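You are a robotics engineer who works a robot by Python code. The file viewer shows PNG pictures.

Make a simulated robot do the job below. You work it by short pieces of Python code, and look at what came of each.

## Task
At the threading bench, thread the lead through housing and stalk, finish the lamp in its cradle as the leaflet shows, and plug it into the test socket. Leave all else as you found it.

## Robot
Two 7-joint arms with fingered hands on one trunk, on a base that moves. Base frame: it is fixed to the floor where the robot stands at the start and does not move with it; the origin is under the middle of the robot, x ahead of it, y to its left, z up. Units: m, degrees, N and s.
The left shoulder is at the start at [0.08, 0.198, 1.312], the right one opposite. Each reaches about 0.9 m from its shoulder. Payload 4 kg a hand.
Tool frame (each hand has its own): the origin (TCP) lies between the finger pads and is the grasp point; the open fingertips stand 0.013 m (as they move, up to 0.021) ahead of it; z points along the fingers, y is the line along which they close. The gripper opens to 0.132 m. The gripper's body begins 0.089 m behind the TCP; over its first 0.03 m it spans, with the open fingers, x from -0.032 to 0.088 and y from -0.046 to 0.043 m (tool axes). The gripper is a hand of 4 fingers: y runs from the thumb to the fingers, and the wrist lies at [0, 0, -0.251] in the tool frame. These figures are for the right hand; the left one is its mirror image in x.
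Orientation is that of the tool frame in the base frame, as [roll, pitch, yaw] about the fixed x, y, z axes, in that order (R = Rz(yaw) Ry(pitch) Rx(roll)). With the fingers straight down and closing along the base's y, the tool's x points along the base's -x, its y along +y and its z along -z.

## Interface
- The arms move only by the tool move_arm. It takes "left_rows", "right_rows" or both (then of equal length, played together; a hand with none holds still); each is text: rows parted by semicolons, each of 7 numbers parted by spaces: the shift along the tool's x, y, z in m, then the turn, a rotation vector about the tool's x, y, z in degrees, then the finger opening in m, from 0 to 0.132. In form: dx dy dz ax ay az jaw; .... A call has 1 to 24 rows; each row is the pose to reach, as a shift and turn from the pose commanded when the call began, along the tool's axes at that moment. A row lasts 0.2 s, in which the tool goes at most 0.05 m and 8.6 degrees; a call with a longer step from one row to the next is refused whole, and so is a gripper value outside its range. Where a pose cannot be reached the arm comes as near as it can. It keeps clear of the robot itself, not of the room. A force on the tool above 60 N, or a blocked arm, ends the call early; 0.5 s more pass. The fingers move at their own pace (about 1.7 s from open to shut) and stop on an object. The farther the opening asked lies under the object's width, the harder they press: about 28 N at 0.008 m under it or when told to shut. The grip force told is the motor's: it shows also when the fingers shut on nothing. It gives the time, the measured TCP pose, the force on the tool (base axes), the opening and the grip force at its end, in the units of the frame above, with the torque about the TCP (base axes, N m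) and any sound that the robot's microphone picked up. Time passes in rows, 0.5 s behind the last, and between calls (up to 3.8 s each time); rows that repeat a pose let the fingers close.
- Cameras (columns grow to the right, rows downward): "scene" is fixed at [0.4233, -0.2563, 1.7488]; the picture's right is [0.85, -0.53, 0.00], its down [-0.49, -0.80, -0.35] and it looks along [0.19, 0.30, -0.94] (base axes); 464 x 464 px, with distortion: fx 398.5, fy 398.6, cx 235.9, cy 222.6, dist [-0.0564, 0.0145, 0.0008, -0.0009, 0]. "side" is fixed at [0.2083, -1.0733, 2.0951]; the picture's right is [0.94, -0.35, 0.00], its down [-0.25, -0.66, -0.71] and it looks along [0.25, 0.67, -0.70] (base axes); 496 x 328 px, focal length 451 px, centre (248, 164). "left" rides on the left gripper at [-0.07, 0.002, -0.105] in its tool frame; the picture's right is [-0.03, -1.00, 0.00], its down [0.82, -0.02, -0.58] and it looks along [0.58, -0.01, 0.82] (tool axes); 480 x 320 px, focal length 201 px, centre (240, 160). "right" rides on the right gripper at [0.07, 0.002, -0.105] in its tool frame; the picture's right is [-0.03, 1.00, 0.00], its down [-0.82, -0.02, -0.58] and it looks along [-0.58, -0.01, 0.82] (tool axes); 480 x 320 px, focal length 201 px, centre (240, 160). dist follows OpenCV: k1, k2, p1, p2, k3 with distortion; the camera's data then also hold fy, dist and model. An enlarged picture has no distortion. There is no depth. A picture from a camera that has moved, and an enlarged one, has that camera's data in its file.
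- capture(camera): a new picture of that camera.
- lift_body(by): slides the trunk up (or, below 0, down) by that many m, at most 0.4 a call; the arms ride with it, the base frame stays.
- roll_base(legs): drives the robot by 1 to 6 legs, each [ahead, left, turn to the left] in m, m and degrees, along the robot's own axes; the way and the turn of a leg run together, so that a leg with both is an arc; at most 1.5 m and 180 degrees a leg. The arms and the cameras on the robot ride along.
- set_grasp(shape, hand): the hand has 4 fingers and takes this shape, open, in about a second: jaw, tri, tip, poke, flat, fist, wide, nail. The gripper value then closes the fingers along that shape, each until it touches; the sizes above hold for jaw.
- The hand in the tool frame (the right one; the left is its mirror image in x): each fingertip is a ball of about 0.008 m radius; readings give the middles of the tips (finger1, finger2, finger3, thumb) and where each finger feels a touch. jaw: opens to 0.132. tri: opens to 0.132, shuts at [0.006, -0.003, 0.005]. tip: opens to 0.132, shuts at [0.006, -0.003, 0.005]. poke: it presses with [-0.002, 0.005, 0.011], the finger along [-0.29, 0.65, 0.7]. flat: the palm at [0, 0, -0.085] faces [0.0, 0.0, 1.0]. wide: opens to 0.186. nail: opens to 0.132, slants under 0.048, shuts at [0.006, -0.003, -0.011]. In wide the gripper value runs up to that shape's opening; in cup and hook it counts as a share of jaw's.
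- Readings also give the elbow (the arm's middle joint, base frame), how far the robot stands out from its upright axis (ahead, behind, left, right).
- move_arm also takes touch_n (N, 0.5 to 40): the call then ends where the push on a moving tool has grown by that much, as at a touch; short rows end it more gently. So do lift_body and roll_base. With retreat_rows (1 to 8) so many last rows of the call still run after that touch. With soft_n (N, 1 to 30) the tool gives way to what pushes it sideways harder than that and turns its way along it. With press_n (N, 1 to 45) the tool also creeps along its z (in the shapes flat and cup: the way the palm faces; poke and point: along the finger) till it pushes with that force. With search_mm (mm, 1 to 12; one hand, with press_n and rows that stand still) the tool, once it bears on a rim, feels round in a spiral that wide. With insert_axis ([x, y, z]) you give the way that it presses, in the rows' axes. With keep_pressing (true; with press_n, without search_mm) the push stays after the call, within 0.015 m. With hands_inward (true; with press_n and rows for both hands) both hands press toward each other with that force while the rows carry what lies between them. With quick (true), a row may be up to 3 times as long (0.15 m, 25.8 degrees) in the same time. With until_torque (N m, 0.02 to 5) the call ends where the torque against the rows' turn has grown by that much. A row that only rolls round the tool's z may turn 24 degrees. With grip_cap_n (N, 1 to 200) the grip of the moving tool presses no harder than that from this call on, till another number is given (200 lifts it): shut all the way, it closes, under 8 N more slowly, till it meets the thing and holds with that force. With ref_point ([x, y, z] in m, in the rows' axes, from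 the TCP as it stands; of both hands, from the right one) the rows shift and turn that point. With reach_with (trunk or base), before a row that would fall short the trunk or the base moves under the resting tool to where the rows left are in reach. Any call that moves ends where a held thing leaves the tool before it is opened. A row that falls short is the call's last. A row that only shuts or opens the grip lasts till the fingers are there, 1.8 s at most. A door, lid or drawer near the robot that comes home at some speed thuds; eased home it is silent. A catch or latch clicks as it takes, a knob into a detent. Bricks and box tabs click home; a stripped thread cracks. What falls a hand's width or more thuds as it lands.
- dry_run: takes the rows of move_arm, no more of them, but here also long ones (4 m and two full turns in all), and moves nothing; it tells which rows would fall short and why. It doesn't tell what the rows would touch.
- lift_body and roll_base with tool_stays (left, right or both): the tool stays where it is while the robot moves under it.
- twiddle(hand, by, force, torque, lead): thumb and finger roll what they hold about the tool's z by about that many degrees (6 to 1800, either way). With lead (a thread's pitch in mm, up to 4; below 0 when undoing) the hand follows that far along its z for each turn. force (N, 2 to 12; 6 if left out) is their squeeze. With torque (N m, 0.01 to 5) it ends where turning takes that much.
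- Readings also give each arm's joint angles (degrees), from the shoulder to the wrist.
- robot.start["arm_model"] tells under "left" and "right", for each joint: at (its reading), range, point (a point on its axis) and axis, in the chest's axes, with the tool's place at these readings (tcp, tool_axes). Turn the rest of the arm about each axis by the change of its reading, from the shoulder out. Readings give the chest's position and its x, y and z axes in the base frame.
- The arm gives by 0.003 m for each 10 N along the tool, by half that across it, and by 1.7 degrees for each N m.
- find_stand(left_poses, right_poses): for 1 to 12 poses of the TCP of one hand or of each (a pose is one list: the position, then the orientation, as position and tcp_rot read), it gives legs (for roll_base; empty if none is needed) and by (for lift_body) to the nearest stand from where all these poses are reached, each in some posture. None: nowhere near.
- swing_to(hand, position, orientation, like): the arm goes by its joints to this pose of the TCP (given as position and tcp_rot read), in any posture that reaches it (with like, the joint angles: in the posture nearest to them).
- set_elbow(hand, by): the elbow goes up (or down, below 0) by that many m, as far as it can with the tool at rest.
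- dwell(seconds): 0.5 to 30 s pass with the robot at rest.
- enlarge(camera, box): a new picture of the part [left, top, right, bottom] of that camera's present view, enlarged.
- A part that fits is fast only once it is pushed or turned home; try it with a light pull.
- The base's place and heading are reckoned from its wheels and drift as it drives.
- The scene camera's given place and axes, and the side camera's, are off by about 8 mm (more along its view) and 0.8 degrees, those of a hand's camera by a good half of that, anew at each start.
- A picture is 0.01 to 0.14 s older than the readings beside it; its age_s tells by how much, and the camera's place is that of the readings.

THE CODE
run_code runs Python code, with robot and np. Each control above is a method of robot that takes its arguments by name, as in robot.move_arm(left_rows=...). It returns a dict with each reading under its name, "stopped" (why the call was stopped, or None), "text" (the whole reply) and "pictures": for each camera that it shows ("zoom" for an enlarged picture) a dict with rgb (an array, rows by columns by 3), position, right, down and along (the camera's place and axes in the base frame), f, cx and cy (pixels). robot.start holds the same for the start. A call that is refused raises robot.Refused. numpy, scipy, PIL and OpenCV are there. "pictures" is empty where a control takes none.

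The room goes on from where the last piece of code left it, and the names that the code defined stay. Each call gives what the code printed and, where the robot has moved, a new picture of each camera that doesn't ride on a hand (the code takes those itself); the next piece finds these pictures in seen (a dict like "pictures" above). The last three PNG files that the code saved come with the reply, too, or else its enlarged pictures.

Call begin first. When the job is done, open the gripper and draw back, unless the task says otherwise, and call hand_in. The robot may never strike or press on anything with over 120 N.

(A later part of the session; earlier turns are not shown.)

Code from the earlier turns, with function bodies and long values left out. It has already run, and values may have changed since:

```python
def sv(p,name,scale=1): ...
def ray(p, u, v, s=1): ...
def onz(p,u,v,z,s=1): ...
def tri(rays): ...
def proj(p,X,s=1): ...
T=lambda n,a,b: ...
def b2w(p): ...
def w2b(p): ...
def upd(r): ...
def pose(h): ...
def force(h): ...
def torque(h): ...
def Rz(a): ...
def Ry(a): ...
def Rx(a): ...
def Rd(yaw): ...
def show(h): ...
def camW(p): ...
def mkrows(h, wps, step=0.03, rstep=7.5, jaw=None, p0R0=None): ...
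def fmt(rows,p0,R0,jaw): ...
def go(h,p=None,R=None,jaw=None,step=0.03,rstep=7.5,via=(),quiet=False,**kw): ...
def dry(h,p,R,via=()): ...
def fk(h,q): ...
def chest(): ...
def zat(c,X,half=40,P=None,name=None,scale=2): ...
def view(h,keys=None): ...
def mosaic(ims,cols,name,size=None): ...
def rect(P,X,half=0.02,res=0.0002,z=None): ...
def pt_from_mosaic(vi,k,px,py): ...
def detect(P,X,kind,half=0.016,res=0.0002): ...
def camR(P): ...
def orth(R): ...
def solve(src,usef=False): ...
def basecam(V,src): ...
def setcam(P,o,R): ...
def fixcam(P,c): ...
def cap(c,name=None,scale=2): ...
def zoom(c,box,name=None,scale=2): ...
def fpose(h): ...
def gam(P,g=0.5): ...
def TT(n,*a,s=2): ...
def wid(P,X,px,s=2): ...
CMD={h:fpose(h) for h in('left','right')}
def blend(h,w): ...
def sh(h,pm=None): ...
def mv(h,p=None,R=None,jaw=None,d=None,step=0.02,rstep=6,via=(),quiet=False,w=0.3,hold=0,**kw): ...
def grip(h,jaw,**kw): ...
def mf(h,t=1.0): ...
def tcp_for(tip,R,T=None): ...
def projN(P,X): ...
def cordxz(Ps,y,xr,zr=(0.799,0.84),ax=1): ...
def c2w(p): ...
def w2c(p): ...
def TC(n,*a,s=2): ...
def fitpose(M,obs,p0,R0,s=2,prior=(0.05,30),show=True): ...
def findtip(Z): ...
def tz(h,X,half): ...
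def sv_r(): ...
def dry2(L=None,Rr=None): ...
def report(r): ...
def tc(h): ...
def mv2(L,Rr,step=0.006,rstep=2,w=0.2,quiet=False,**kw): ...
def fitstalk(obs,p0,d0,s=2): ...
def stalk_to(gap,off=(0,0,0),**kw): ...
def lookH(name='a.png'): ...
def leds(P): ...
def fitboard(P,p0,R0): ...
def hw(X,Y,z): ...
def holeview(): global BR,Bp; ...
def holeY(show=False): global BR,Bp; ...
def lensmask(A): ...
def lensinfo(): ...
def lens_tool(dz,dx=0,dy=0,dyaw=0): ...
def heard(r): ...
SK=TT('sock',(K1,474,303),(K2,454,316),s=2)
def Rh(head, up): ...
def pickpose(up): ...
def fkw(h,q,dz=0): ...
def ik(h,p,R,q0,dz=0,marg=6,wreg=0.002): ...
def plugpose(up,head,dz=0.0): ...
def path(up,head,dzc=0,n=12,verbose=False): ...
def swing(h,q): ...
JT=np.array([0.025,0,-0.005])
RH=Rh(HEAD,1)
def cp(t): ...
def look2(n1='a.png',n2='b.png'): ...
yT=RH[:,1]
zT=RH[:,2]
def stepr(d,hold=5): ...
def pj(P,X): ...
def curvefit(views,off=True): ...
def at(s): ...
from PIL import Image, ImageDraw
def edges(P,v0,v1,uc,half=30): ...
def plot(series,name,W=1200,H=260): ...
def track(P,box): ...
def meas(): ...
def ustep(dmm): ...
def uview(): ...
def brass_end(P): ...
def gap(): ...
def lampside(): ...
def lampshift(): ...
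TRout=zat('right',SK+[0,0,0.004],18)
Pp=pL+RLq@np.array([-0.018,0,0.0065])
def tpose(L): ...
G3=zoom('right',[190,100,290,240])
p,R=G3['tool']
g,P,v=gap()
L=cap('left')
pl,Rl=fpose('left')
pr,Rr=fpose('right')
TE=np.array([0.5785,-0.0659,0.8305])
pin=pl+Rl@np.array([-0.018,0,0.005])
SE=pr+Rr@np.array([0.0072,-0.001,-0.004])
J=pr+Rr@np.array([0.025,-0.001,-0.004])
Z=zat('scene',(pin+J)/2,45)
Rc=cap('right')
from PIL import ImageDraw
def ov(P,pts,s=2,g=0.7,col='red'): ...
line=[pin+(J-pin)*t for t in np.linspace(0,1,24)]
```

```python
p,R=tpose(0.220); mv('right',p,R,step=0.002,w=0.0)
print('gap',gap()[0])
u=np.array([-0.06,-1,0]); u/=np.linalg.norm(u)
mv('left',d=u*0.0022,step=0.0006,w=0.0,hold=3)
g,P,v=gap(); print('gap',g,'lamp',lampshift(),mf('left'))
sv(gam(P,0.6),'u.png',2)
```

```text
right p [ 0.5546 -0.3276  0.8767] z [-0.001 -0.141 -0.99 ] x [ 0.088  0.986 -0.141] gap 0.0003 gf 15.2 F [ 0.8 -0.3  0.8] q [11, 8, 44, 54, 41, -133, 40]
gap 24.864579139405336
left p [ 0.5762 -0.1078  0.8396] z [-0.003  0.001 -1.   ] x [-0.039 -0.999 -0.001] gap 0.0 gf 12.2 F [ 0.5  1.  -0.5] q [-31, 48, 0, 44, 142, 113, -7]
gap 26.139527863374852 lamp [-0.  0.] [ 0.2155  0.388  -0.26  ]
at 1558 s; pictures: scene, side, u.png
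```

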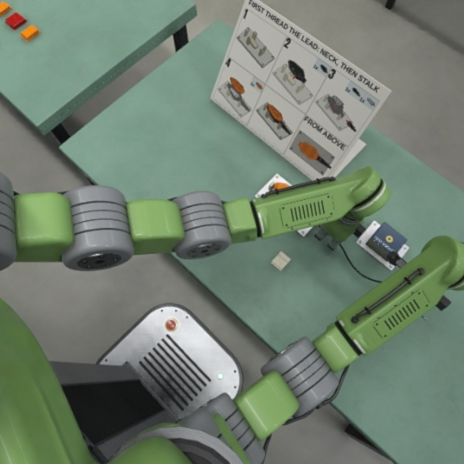

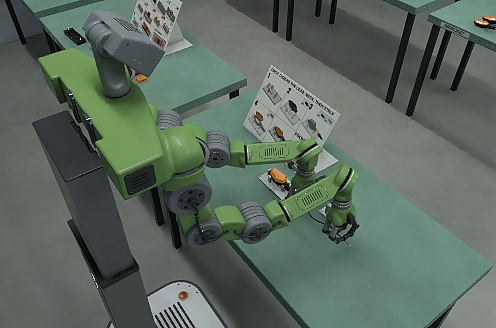

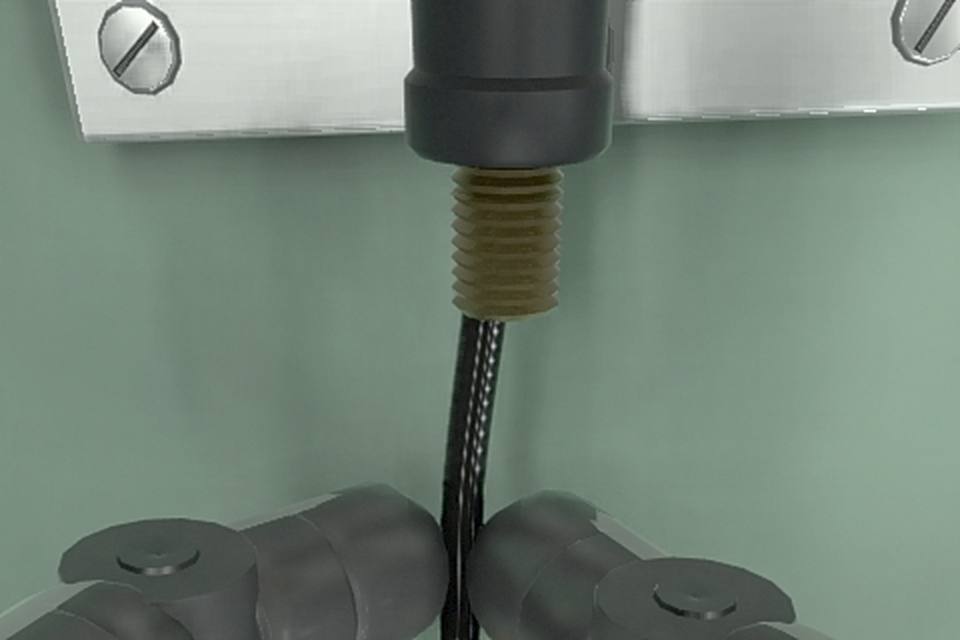

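```python
mv('left',d=u*0.0008,step=0.0006,w=0.0,hold=3)
g,P,v=gap(); print('gap',g,'lamp',lampshift(),mf('left'))
for t in (0,0.25,0.5,0.75,1.0):
    p,R=cp(t); Jt=p+R@JT; print(t,p.round(4),R[:,2].round(2),R[:,0].round(2),'J',Jt.round(4),'dist',np.linalg.norm(Jt-Pp).round(4))
print(CMD['right'][0], RH.round(3))
sv(gam(TRout,0.8),'ref.png',2)
```

```text
left p [ 0.5757 -0.1088  0.8397] z [-0.003  0.002 -1.   ] x [-0.039 -0.999 -0.001] gap 0.0 gf 12.3 F [-1.   0.5 -0.4] q [-31, 49, 0, 44, 142, 113, -7]
gap 27.2466568365423 lamp [-0.  0.] [0.5092 0.404  0.05  ]
0 [ 0.5529 -0.3268  0.837 ] [ 0.  0. -1.] [0.13 0.99 0.  ] J [ 0.556 -0.302  0.842] dist 0.2152
0.25 [ 0.5657 -0.3019  0.8515] [ 0.18  0.34 -0.92] [0.21 0.9  0.38] J [ 0.57   -0.281   0.8655] dist 0.1958
0.5 [ 0.5805 -0.274   0.868 ] [ 0.38  0.61 -0.7 ] [0.21 0.68 0.7 ] J [ 0.584 -0.26   0.889] dist 0.1811
0.75 [ 0.5972 -0.2443  0.8876] [ 0.55  0.75 -0.38] [0.14 0.36 0.92] J [ 0.598  -0.239   0.9125] dist 0.1721
1.0 [ 0.6153 -0.2143  0.911 ] [ 0.67  0.74 -0.  ] [-0.  0.  1.] J [ 0.612 -0.218  0.936] dist 0.1697
[ 0.5557 -0.3279  0.8766] [[ 0.     0.743  0.669]
 [ 0.    -0.669  0.743]
 [ 1.     0.     0.   ]]
at 1561 s; pictures: scene, side, ref.png
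```

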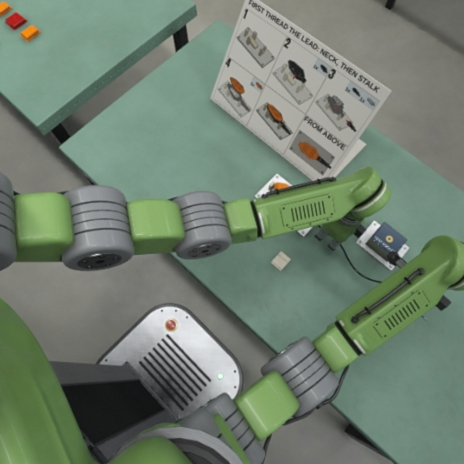

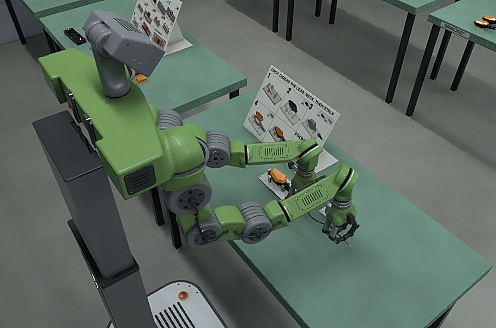

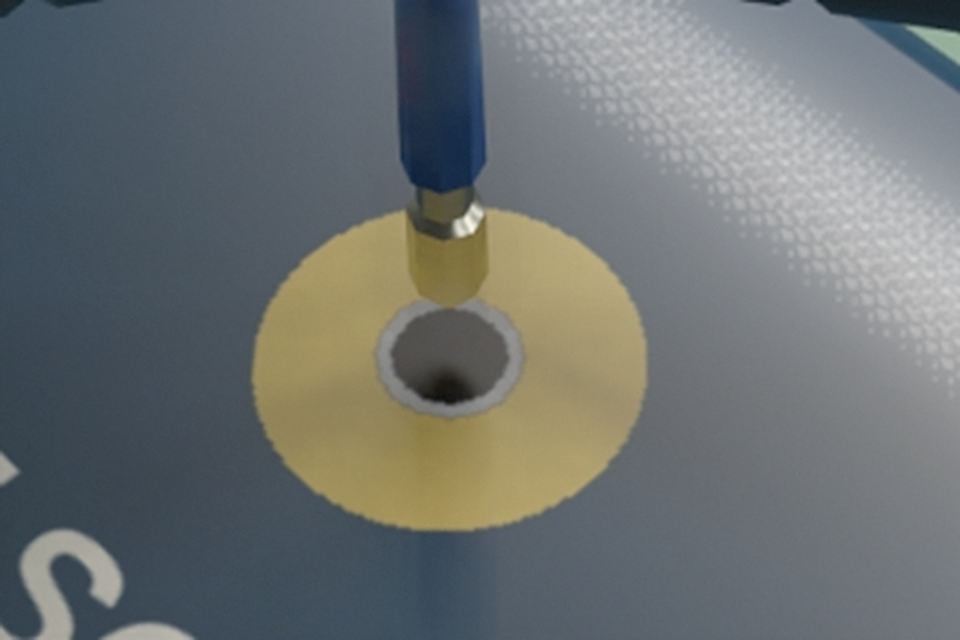

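```python
for t,off in ((0.25,(0,-0.012,0.018)),(0.5,(0,-0.009,0.010)),(0.75,(0,-0.005,0.005)),(1.0,(0,-0.003,0.003))):
    p,R=cp(t); r=mv('right',p+np.array(off),R,step=0.008,rstep=4)
    print(t,r['stopped'],heard(r))
    if r['bad']: break
g,P,v=gap(); print('gap',g,'lamp',lampshift())
Rc=cap('right'); sv(gam(Rc,0.8),'r.png',2)
Z=zat('side',[0.61,-0.17,0.88],40); sv(gam(Z,0.7),'z.png',2)
```

```text
right p [ 0.566  -0.3136  0.8709] z [ 0.185  0.339 -0.923] x [0.213 0.903 0.374] gap 0.0003 gf 14.6 F [-0.1 -0.5 -0.3] q [24, 7, 44, 51, 67, -125, 38]
0.25 None []
right p [ 0.5806 -0.2821  0.8773] z [ 0.379  0.606 -0.699] x [0.212 0.679 0.703] gap 0.0003 gf 14.7 F [ 0.2  0.1 -1.2] q [30, 4, 41, 50, 83, -114, 33]
0.5 None []
right p [ 0.5971 -0.2498  0.8917] z [ 0.544  0.75  -0.377] x [0.139 0.362 0.922] gap 0.0003 gf 14.7 F [-0.4 -0.8 -0.4] q [32, 3, 36, 48, 100, -103, 25]
0.75 None []
right p [ 0.6163 -0.2178  0.9135] z [0.672 0.741 0.003] x [-0.002 -0.002  1.   ] gap 0.0003 gf 15.3 F [ 0.  -0.2  0.5] q [29, 3, 28, 44, 120, -92, 13]
1.0 None []
gap 27.24175360140692 lamp [-0.1 -0.1]
at 1568 s; pictures: scene, side, r.png, z.png
```

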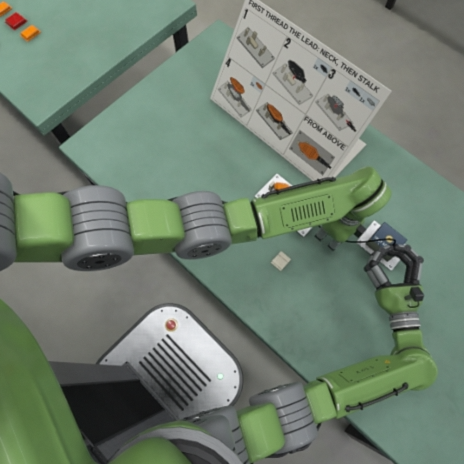

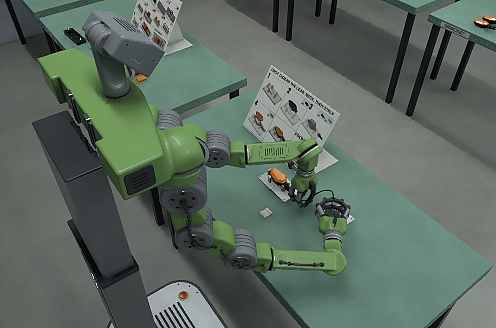

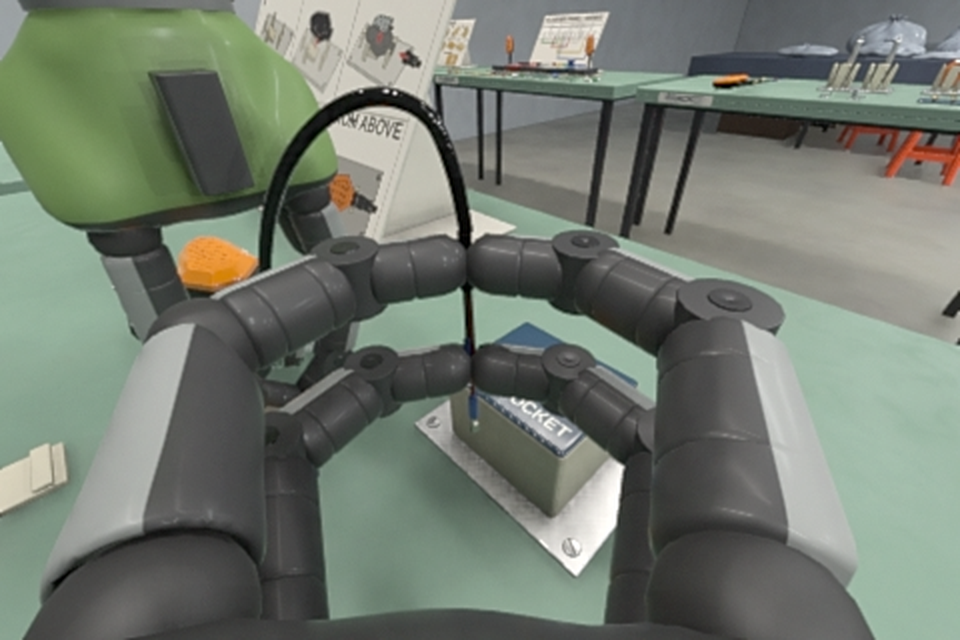

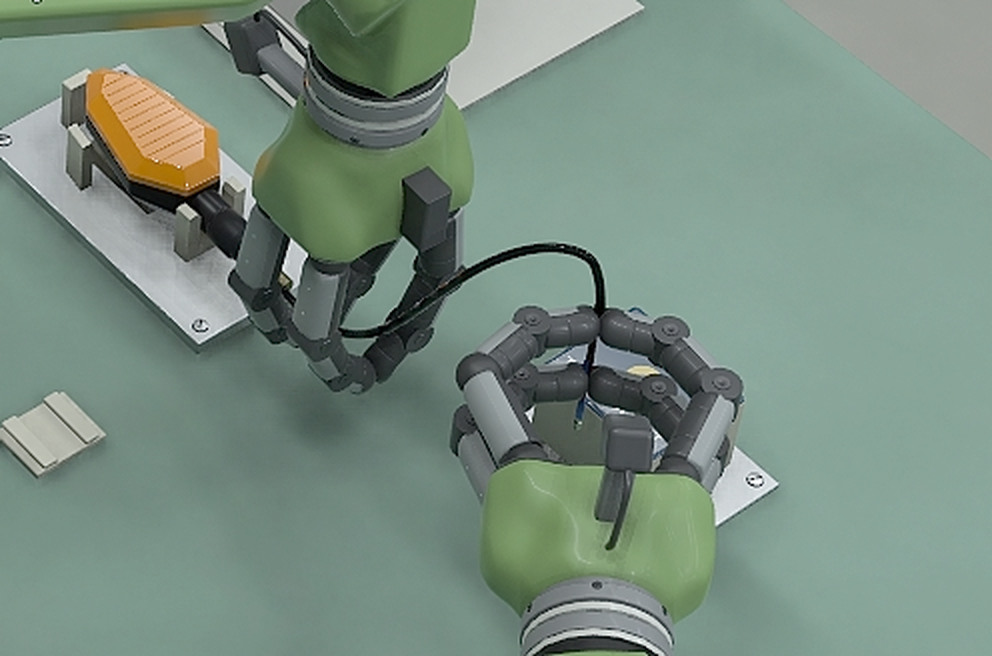

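```python
r=mv('right',np.array([0.6655,-0.2075,0.914]),RH,step=0.006)
r=mv('right',np.array([0.6655,-0.2075,0.9085]),RH,step=0.002,hold=2)
T1=zat('right',SK+[0,0,0.004],18); sv(gam(T1,0.8),'t1.png',2)
print(TRout['tool'][0],T1['tool'][0], T1['cx'],T1['cy'],TRout['cx'],TRout['cy'])
Z=zat('scene',SK,14); sv(gam(Z,0.8),'z.png',2)
print('gap',gap()[0])
```

```text
right p [ 0.6653 -0.2077  0.9142] z [0.672 0.741 0.003] x [-0.003 -0.001  1.   ] gap 0.0003 gf 15.0 F [0.1 0.7 0. ] q [25, 16, 21, 35, 120, -88, 8]
right p [ 0.6643 -0.2074  0.9085] z [0.672 0.74  0.002] x [-0.002 -0.     1.   ] gap 0.0003 gf 14.8 F [-0.1 -0.2 -0.2] q [25, 16, 20, 34, 121, -88, 6]
[ 0.6657 -0.2069  0.9077] [ 0.6643 -0.2074  0.9085] 240.0 -337.8 248.9 -346.7
gap 27.38100582389778
at 1571 s; pictures: scene, side, t1.png, z.png
```

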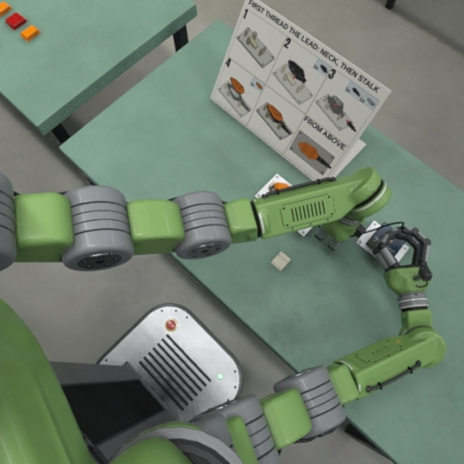

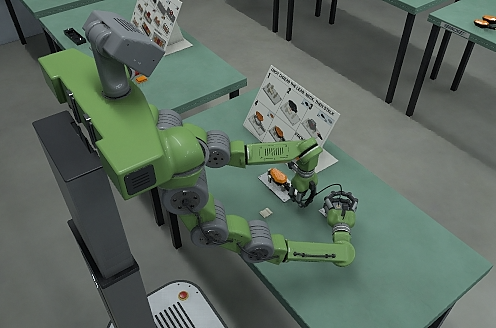

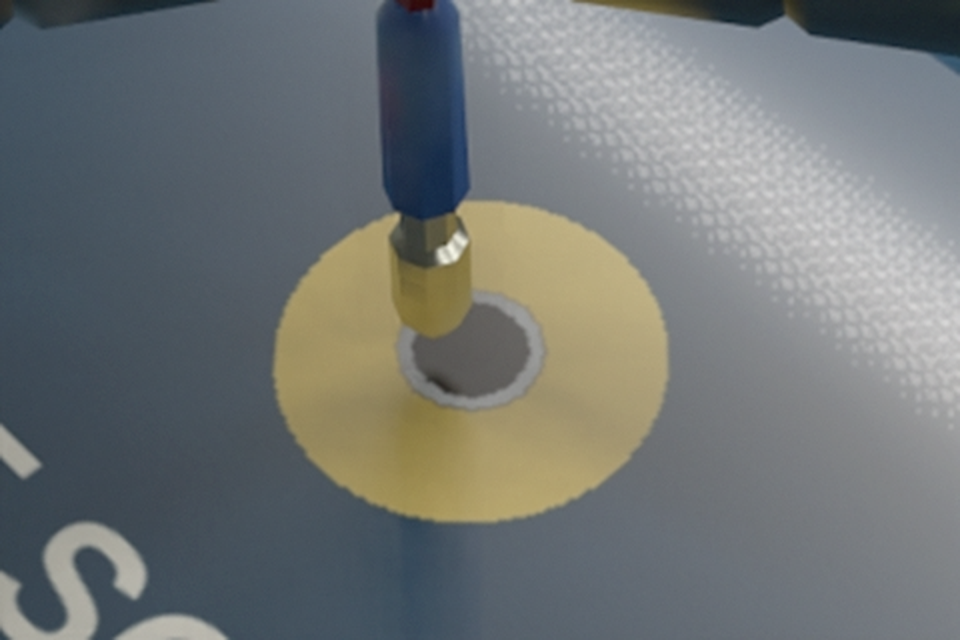

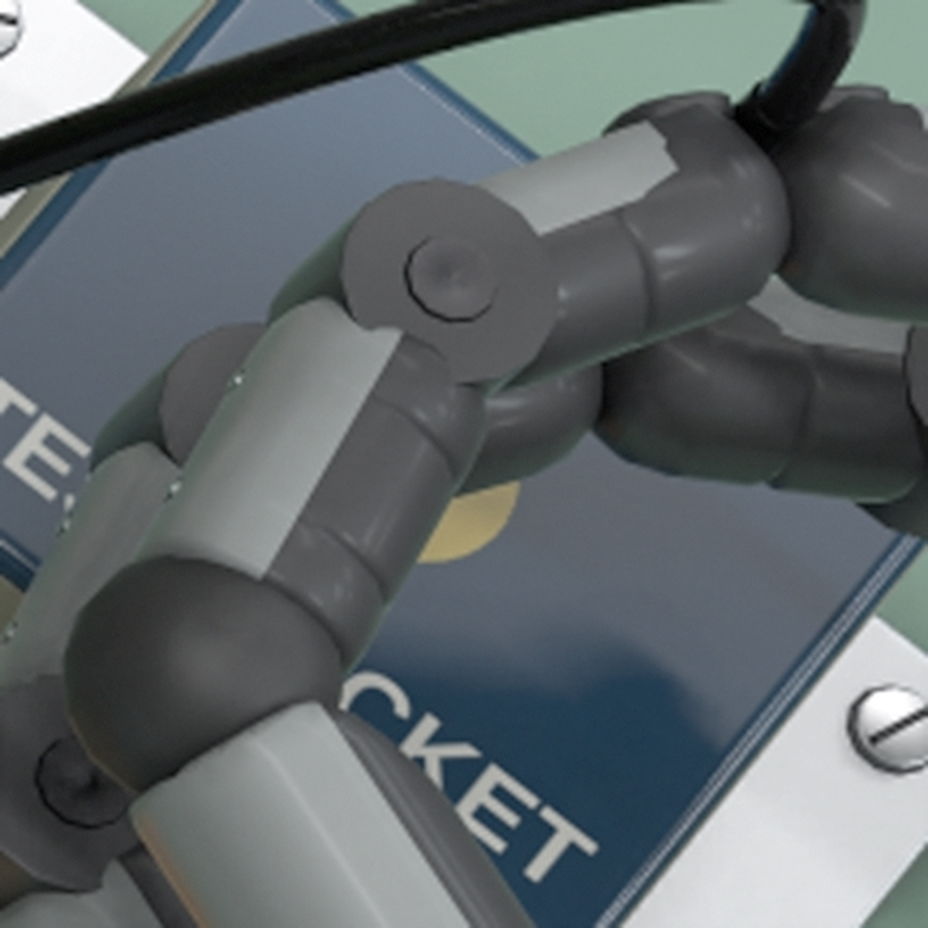

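```python
for P_,(uu,vv) in ((TRout,(447,305)),(T1,(432,338))):
    p,R=P_['tool']; o,d=ray(P_,uu,vv,2); ot=R.T@(o-p); dt=R.T@d
    print([ (ot+dt*(x-ot[0])/dt[0]).round(4) for x in (-0.053,-0.055)])
r=mv('right',d=yT*0.0014+zT*0.0012+np.array([0,0,0.001]),step=0.001,hold=3,w=0.0)
T1=zat('right',SK+[0,0,0.004],18); sv(gam(T1,0.8),'t1.png',2)
print(yT,zT,CMD['right'][0])
```

```text
[array([-0.053 , -0.0008, -0.0062]), array([-0.055 , -0.0009, -0.0046])]
[array([-0.053 , -0.0007, -0.0069]), array([-0.055 , -0.0008, -0.0053])]
right p [ 0.6663 -0.2068  0.9094] z [0.672 0.741 0.002] x [-0.003 -0.     1.   ] gap 0.0003 gf 15.3 F [ 0.2 -0.9  0.3] q [25, 17, 20, 34, 121, -88, 6]
[ 0.7431 -0.6691  0.    ] [0.6691 0.7431 0.    ] [ 0.667  -0.2075  0.9095]
at 1572 s; pictures: scene, side, t1.png
```

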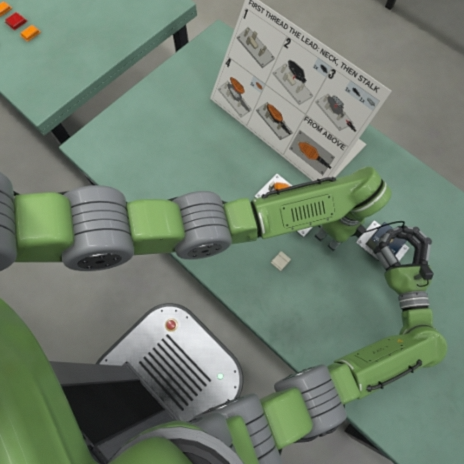

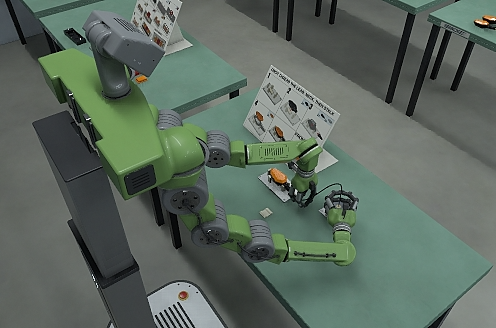

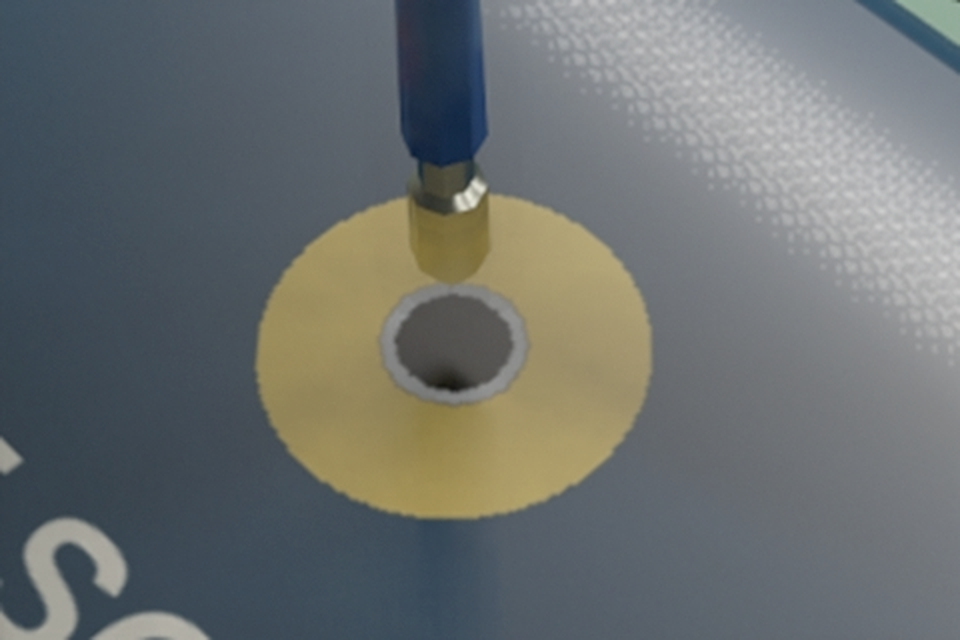

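```python
lat=zT*0.0002
for i in range(9):
    r,F=stepr(lat+np.array([0,0,-0.0012]))
    lat=np.array([F[0],F[1],0])*0.00012 if np.hypot(F[0],F[1])>0.8 else np.zeros(3)
    if F[2]>3.0: break
T1=zat('right',SK+[0,0,0.004],22); sv(gam(T1,0.8),'t1.png',2)
```

```text
[ 0.0001  0.0001 -0.0012] z 0.9084 toolF [-0.3 -0.1 -0.1] T [ 0.03   0.013 -0.004] [] None
[ 0.      0.     -0.0012] z 0.907 toolF [-0.3  0.1 -0.1] T [ 0.    -0.009 -0.027] [] None
[ 0.      0.     -0.0012] z 0.9069 toolF [-0.2  0.  -0.1] T [-0.01   0.018 -0.013] [] None
[ 0.      0.     -0.0012] z 0.9052 toolF [-0.2  0.1 -0. ] T [ 0.    -0.018 -0.009] [] None
[ 0.      0.     -0.0012] z 0.904 toolF [ 1.4  0.1 -2.4] T [-0.03  -0.124 -0.064] [] None
[-0.0002 -0.0002 -0.0012] z 0.9028 toolF [ 2.  -0.1 -2.7] T [-0.01  -0.166  0.016] [] None
[-0.0002 -0.0002 -0.0012] z 0.9008 toolF [-0.8  0.3 -1.8] T [-0.02  -0.107  0.012] [] None
[-0.0001 -0.0002 -0.0012] z 0.8997 toolF [ 0.4 -0.3 -3.1] T [ 0.02  -0.143 -0.029] [] None
[-0.0003 -0.0003 -0.0012] z 0.8984 toolF [-0.  -1.1 -1.3] T [-0.01  -0.089 -0.001] [] None
at 1595 s; pictures: scene, side, t1.png
```

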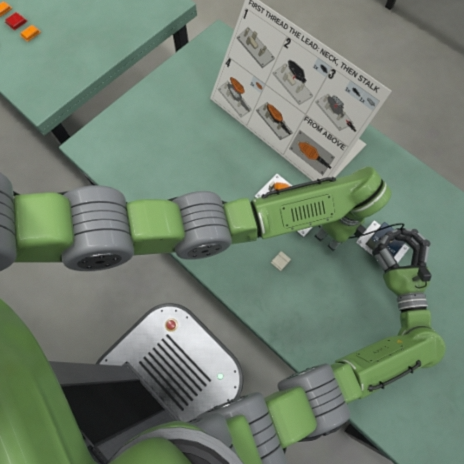

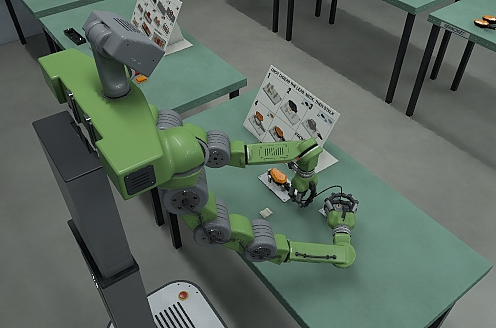

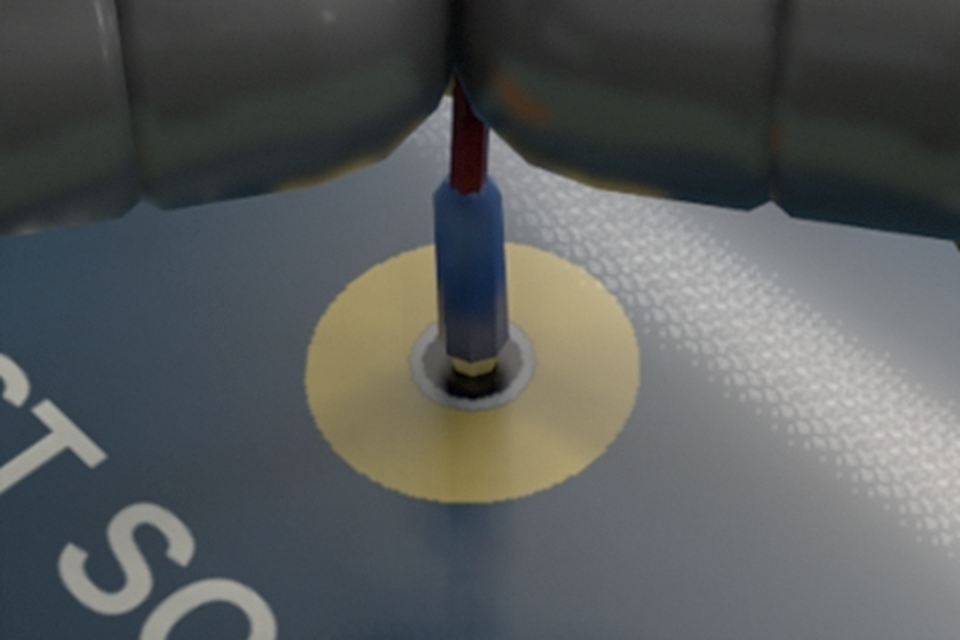

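```python
lat=np.array([F[0],F[1],0])*0.00012
for i in range(16):
    r,F=stepr(lat+np.array([0,0,-0.0012]))
    lat=np.array([F[0],F[1],0])*0.00012 if np.hypot(F[0],F[1])>0.8 else np.zeros(3)
    if F[2]>8.0 or fpose('right')[0][2]<0.8825 or r['stopped']: break
T1=zat('right',SK+[0,0,0.02],50); sv(gam(T1,0.7),'t1.png',2)
Z=zat('side',SK+[0,0,0.02],14); sv(gam(Z,0.7),'z.png',2)
print(CMD['right'][0],gap()[0])
```

```text
[-0.0002 -0.     -0.0012] z 0.8973 toolF [ 0.2  0.2 -0.6] T [ 0.    -0.022 -0.045] [] None
[ 0.      0.     -0.0012] z 0.8963 toolF [-0.3  0.4 -0.8] T [ 0.01  -0.049 -0.036] [] None
[-0.     -0.0001 -0.0012] z 0.8947 toolF [-0.3 -0.8 -1.8] T [ 0.02  -0.134  0.021] [] None
[-0.0002 -0.0001 -0.0012] z 0.8939 toolF [ 0.9 -1.4 -1.2] T [ 0.    -0.032  0.085] [] None
[-0.0002  0.     -0.0012] z 0.8922 toolF [ 1.4  0.1 -0.6] T [-0.01  -0.04  -0.054] [] None
[ 0.      0.     -0.0012] z 0.8906 toolF [ 2.4  0.6 -1. ] T [ 0.01  -0.066 -0.068] [] None
[-0.     -0.0001 -0.0012] z 0.8898 toolF [-0.1 -1.  -0.6] T [ 0.    -0.054  0.017] [] None
[-0.0001  0.     -0.0012] z 0.888 toolF [ 1.4  0.4 -0.8] T [-0.02  -0.049 -0.014] [] None
[-0.     -0.0001 -0.0012] z 0.8868 toolF [ 1.5  0.8 -1. ] T [ 0.    -0.057 -0.063] [] None
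[-0.     -0.0002 -0.0012] z 0.8867 toolF [ 1.1  1.2 -0.6] T [ 0.03  -0.062 -0.032] [] None
[ 0.0001 -0.0002 -0.0012] z 0.886 toolF [ 2.   0.2 -0.6] T [-0.04  -0.022 -0.   ] [] None
[ 0.      0.     -0.0012] z 0.8853 toolF [ 2.8  0.  -0.6] T [ 0.01  -0.04   0.013] [] None
[ 0.      0.     -0.0012] z 0.8842 toolF [ 4.8 -0.2 -1. ] T [-0.01  -0.063  0.013] [] None
[-0.0001 -0.0001 -0.0012] z 0.8836 toolF [ 5.7 -0.2 -1. ] T [ 0.02  -0.085  0.012] [] None
[-0.0001 -0.0001 -0.0012] z 0.8815 toolF [ 4.2 -0.5 -0.4] T [ 0.01  -0.005  0.054] [] None
[ 0.6653 -0.2091  0.8807] 27.64999929283144
at 1632 s; pictures: scene, side, t1.png, z.png
```

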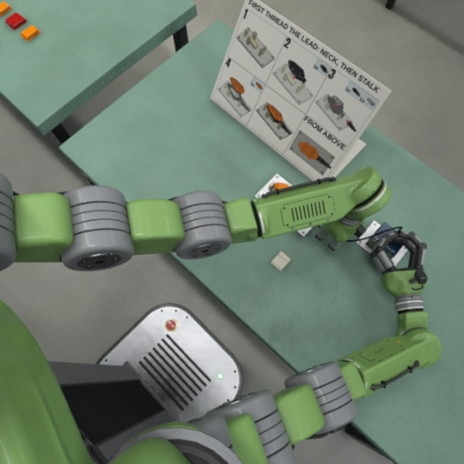

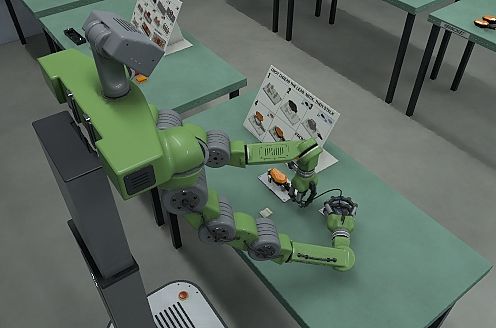

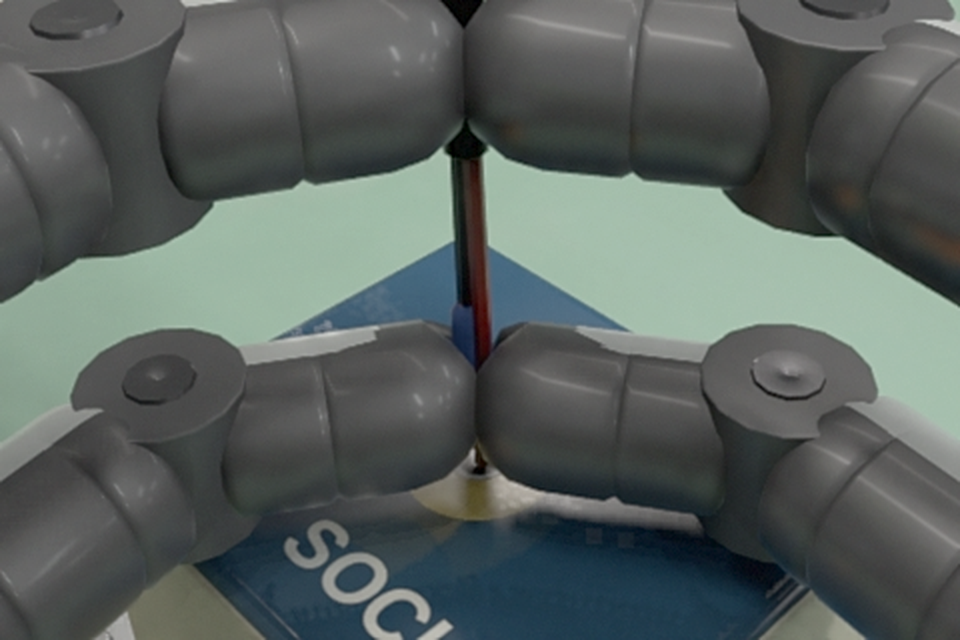

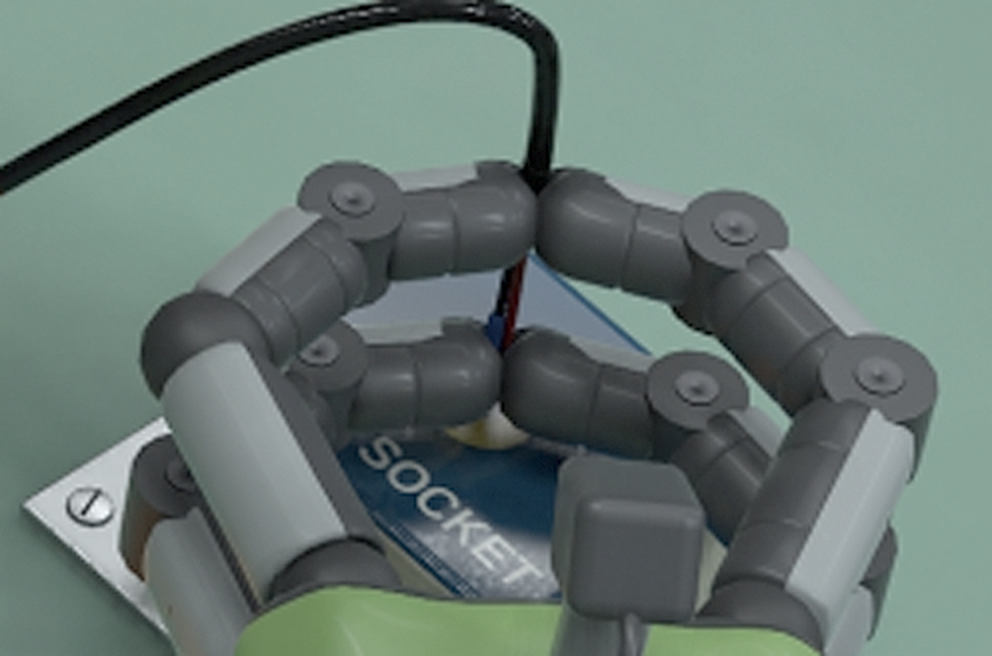

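```python
r,F=stepr(np.array([0,0,0.0010]))
r=grip('right',0.013,hold=3)
T0=zat('right',SK+[0,0,0.02],50); sv(gam(T0,0.7),'t0.png',2)
r=mv('right',np.array([0.666,-0.2075,0.8975]),RH,step=0.003,hold=2,w=0.0)
T1=zat('right',SK+[0,0,0.03],60); sv(gam(T1,0.7),'t1.png',2)
Z=zat('side',SK+[0,0,0.03],14); sv(gam(Z,0.7),'z.png',2)
```

```text
[0.    0.    0.001] z 0.8818 toolF [ 2.5  0.5 -0.5] T [-0.01  -0.027  0.009] [] None
right p [ 0.6655 -0.209   0.8815] z [0.671 0.741 0.001] x [-0.002 -0.     1.   ] gap 0.0111 gf 0.0 F [ 0.   0.  -0.4] q [25, 24, 12, 28, 123, -89, 0]
right p [ 0.6668 -0.207   0.8976] z [ 0.667  0.745 -0.001] x [0.    0.001 1.   ] gap 0.0111 gf 0.1 F [-0.2  0.4  0.2] q [25, 20, 17, 32, 122, -88, 4]
at 1639 s; pictures: scene, side, t0.png, t1.png, z.png
```

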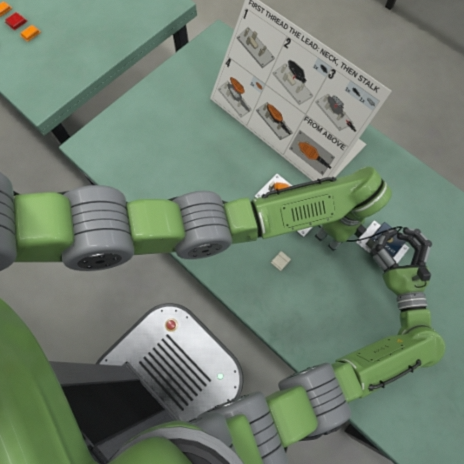

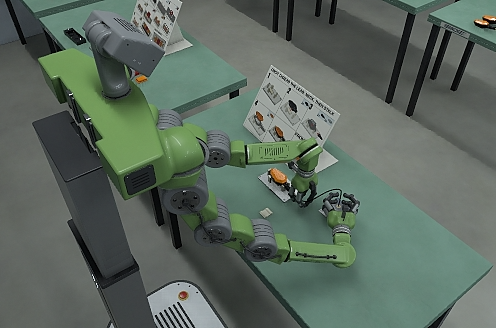

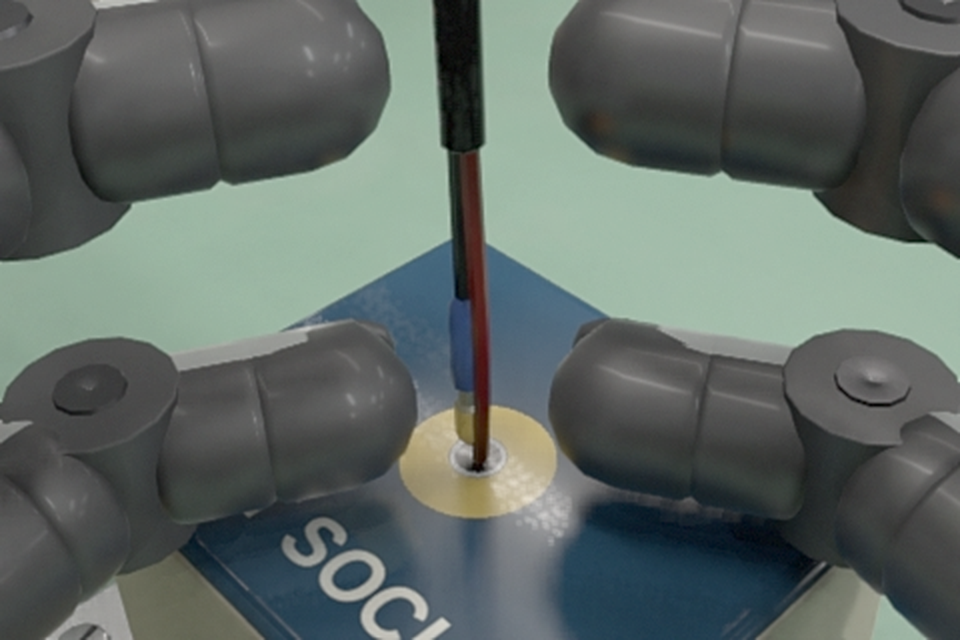

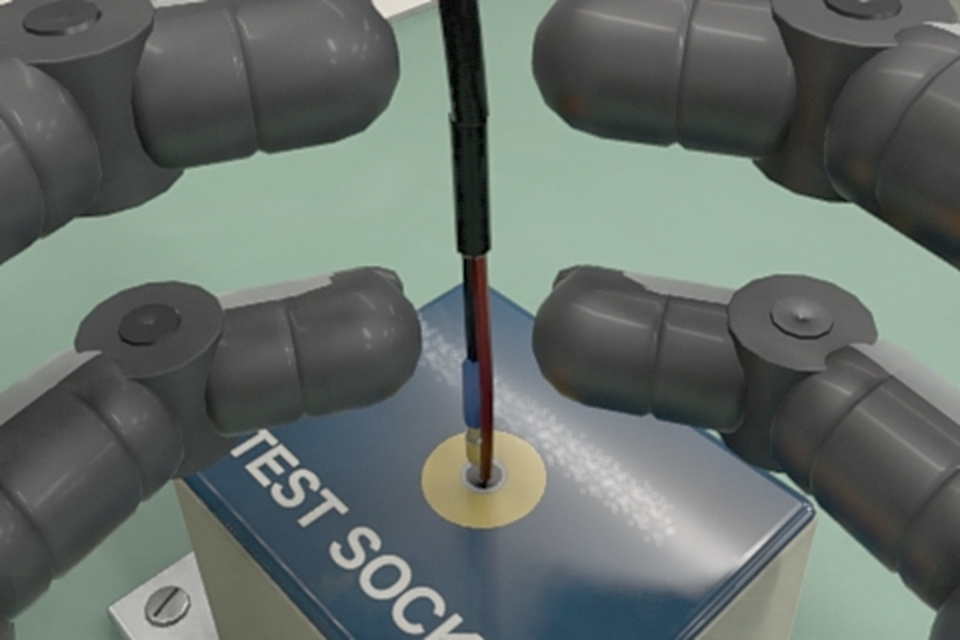

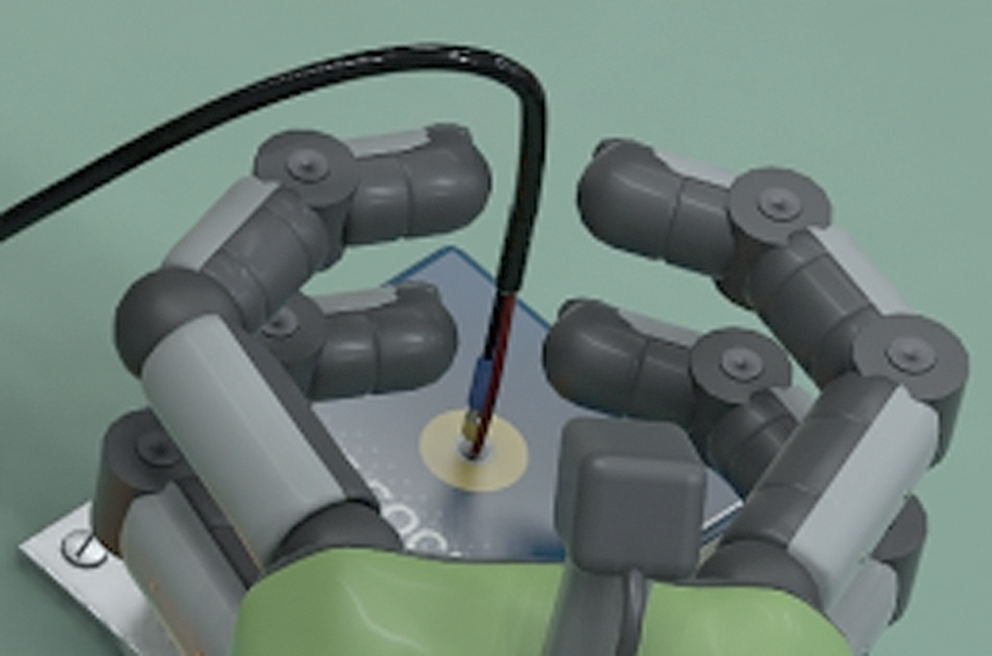

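```python
r=mv('right',d=-yT*0.0005,step=0.001,hold=1,w=0.0)
r=grip('right',0.0,hold=4,grip_cap_n=14)
F=mf('right'); print((RH.T@F).round(1))
lat=np.array([F[0],F[1],0])*0.00012 if np.hypot(F[0],F[1])>0.8 else np.zeros(3)
for i in range(16):
    r,F=stepr(lat+np.array([0,0,-0.0012]))
    lat=np.array([F[0],F[1],0])*0.00012 if np.hypot(F[0],F[1])>0.8 else np.zeros(3)
    if F[2]>9.0 or fpose('right')[0][2]<0.8820 or r['stopped']: break
T1=zat('right',SK+[0,0,0.02],50); sv(gam(T1,0.7),'t1.png',2)
Z=zat('side',SK+[0,0,0.02],14); sv(gam(Z,0.7),'z.png',2)
print(CMD['right'][0],gap()[0])
```

```text
right p [ 0.6665 -0.2067  0.8984] z [0.667 0.745 0.   ] x [-0.001  0.     1.   ] gap 0.0111 gf 0.0 F [ 0.1 -0.2  0. ] q [25, 20, 17, 32, 122, -88, 4]
right p [ 0.6654 -0.2073  0.8971] z [ 0.667  0.745 -0.003] x [0.003 0.001 1.   ] gap 0.0 gf 4.8 F [-1.7 -1.6  0.3] q [25, 19, 17, 32, 121, -88, 4]
[ 0.4 -0.2 -2.6]
[-0.0002 -0.0002 -0.0012] z 0.8975 toolF [ 1.9  0.4 -1.8] T [ 0.03  -0.152  0.011] [] None
[-0.0001 -0.0002 -0.0012] z 0.8976 toolF [ 4.  -0.7 -1.6] T [ 0.04  -0.121  0.039] [] None
[-0.0002 -0.0001 -0.0012] z 0.8957 toolF [ 3.9 -0.1 -1.8] T [ 0.02  -0.139  0.007] [] None
[-0.0002 -0.0001 -0.0012] z 0.8934 toolF [ 4.8 -0.4 -1.7] T [ 0.    -0.148  0.025] [] None
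[-0.0002 -0.0001 -0.0012] z 0.8929 toolF [ 4.7 -0.3 -1.8] T [ 0.02  -0.135  0.043] [] None
[-0.0002 -0.0001 -0.0012] z 0.8917 toolF [ 4.9 -0.7 -2.8] T [-0.02  -0.157  0.065] [] None
[-0.0003 -0.0002 -0.0012] z 0.8899 toolF [ 4.6 -0.5 -1.5] T [ 0.    -0.134  0.021] [] None
[-0.0002 -0.0001 -0.0012] z 0.8893 toolF [ 5.4 -0.   0.4] T [-0.02  -0.023  0.022] [] None
  > heard: snap
[ 0.      0.     -0.0012] z 0.8873 toolF [ 4.8 -0.5 -1.3] T [ 0.02  -0.077  0.039] ['heard: snap'] None
[-0.0002 -0.0001 -0.0012] z 0.8871 toolF [ 4.7 -0.2 -1.3] T [-0.02  -0.112  0.043] [] None
[-0.0001 -0.0001 -0.0012] z 0.8859 toolF [ 4.8 -0.6 -1.6] T [ 0.    -0.113  0.066] [] None
[-0.0002 -0.0001 -0.0012] z 0.8853 toolF [ 5.5 -0.9 -1.2] T [-0.02  -0.135  0.065] [] None
[-0.0002 -0.     -0.0012] z 0.8849 toolF [ 8.6 -0.4 -0.3] T [ 0.    -0.081  0.048] [] None
[ 0.      0.     -0.0012] z 0.8848 toolF [10.4 -0.4 -1.5] T [ 0.01  -0.126  0.07 ] [] None
[ 0.6636 -0.2086  0.8807] 27.5627082217272
at 1679 s; pictures: scene, side, t1.png, z.png
```

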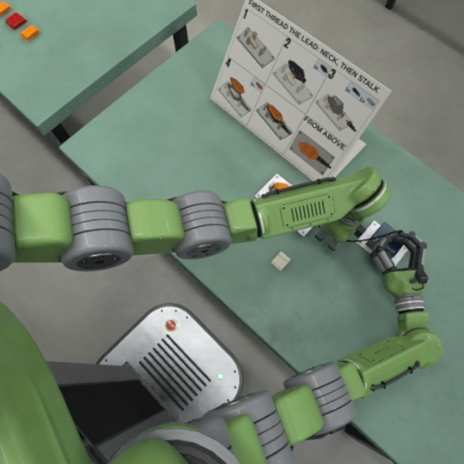

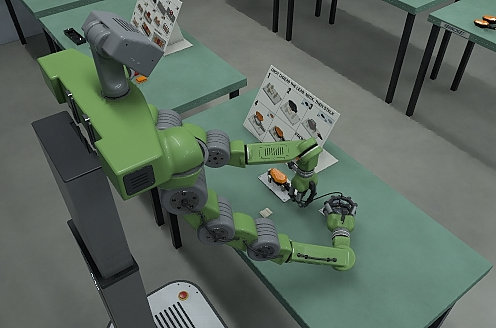

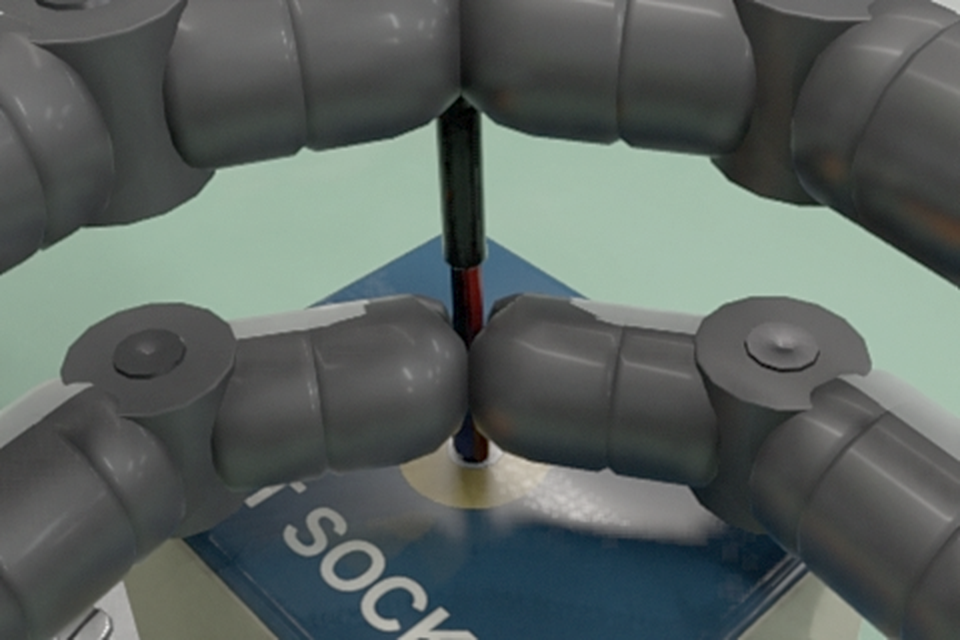

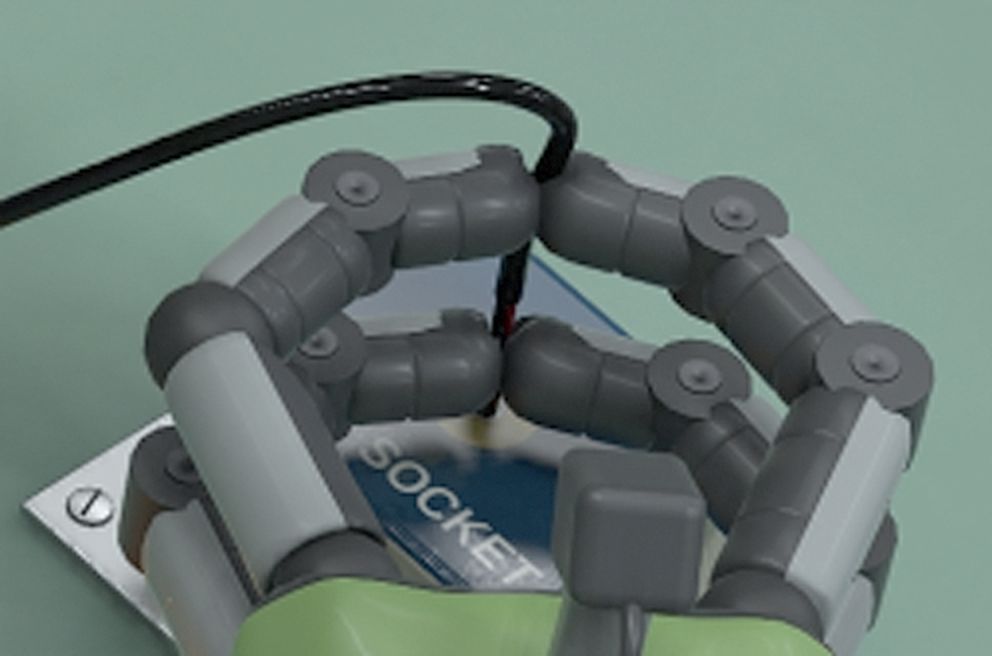

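```python
r,F=stepr(np.array([0,0,0.0018]))
r=grip('right',0.02,hold=3)
r=mv('right',d=[0,0,0.008],step=0.004,jaw=0.04,hold=2,w=0.0)
T0=zat('right',SK+[0,0,0.02],45); sv(gam(T0,0.7),'t0.png',2)
r=mv('right',d=-zT*0.045+np.array([0,0,0.004]),step=0.008,w=0.0)
T1=zat('right',SK+[0,0,0.02],35); sv(gam(T1,0.7),'t1.png',2)
Z=zat('side',[0.61,-0.13,0.87],40); sv(gam(Z,0.7),'z.png',2)
print(gap()[0],lampshift())
```

```text
[0.     0.     0.0018] z 0.8843 toolF [ 7.1 -0.4 -1.4] T [ 0.01  -0.099  0.039] [] None
right p [ 0.6652 -0.2095  0.8841] z [0.666 0.746 0.001] x [ 0.001 -0.002  1.   ] gap 0.0203 gf 0.0 F [ 0.4  0.6 -0.4] q [25, 23, 13, 28, 123, -89, 1]
right p [ 0.6635 -0.2084  0.8903] z [ 0.667  0.745 -0.   ] x [0. 0. 1.] gap 0.0377 gf 0.1 F [-0.7 -0.4  0.5] q [25, 21, 15, 31, 122, -89, 3]
right p [ 0.6329 -0.2424  0.8941] z [0.668 0.745 0.   ] x [-0.  0.  1.] gap 0.0376 gf 0.1 F [ 0.4 -0.   0. ] q [31, 15, 19, 35, 122, -95, 9]
27.991220130596325 [-0.  0.]
at 1687 s; pictures: scene, side, t0.png, t1.png, z.png
```

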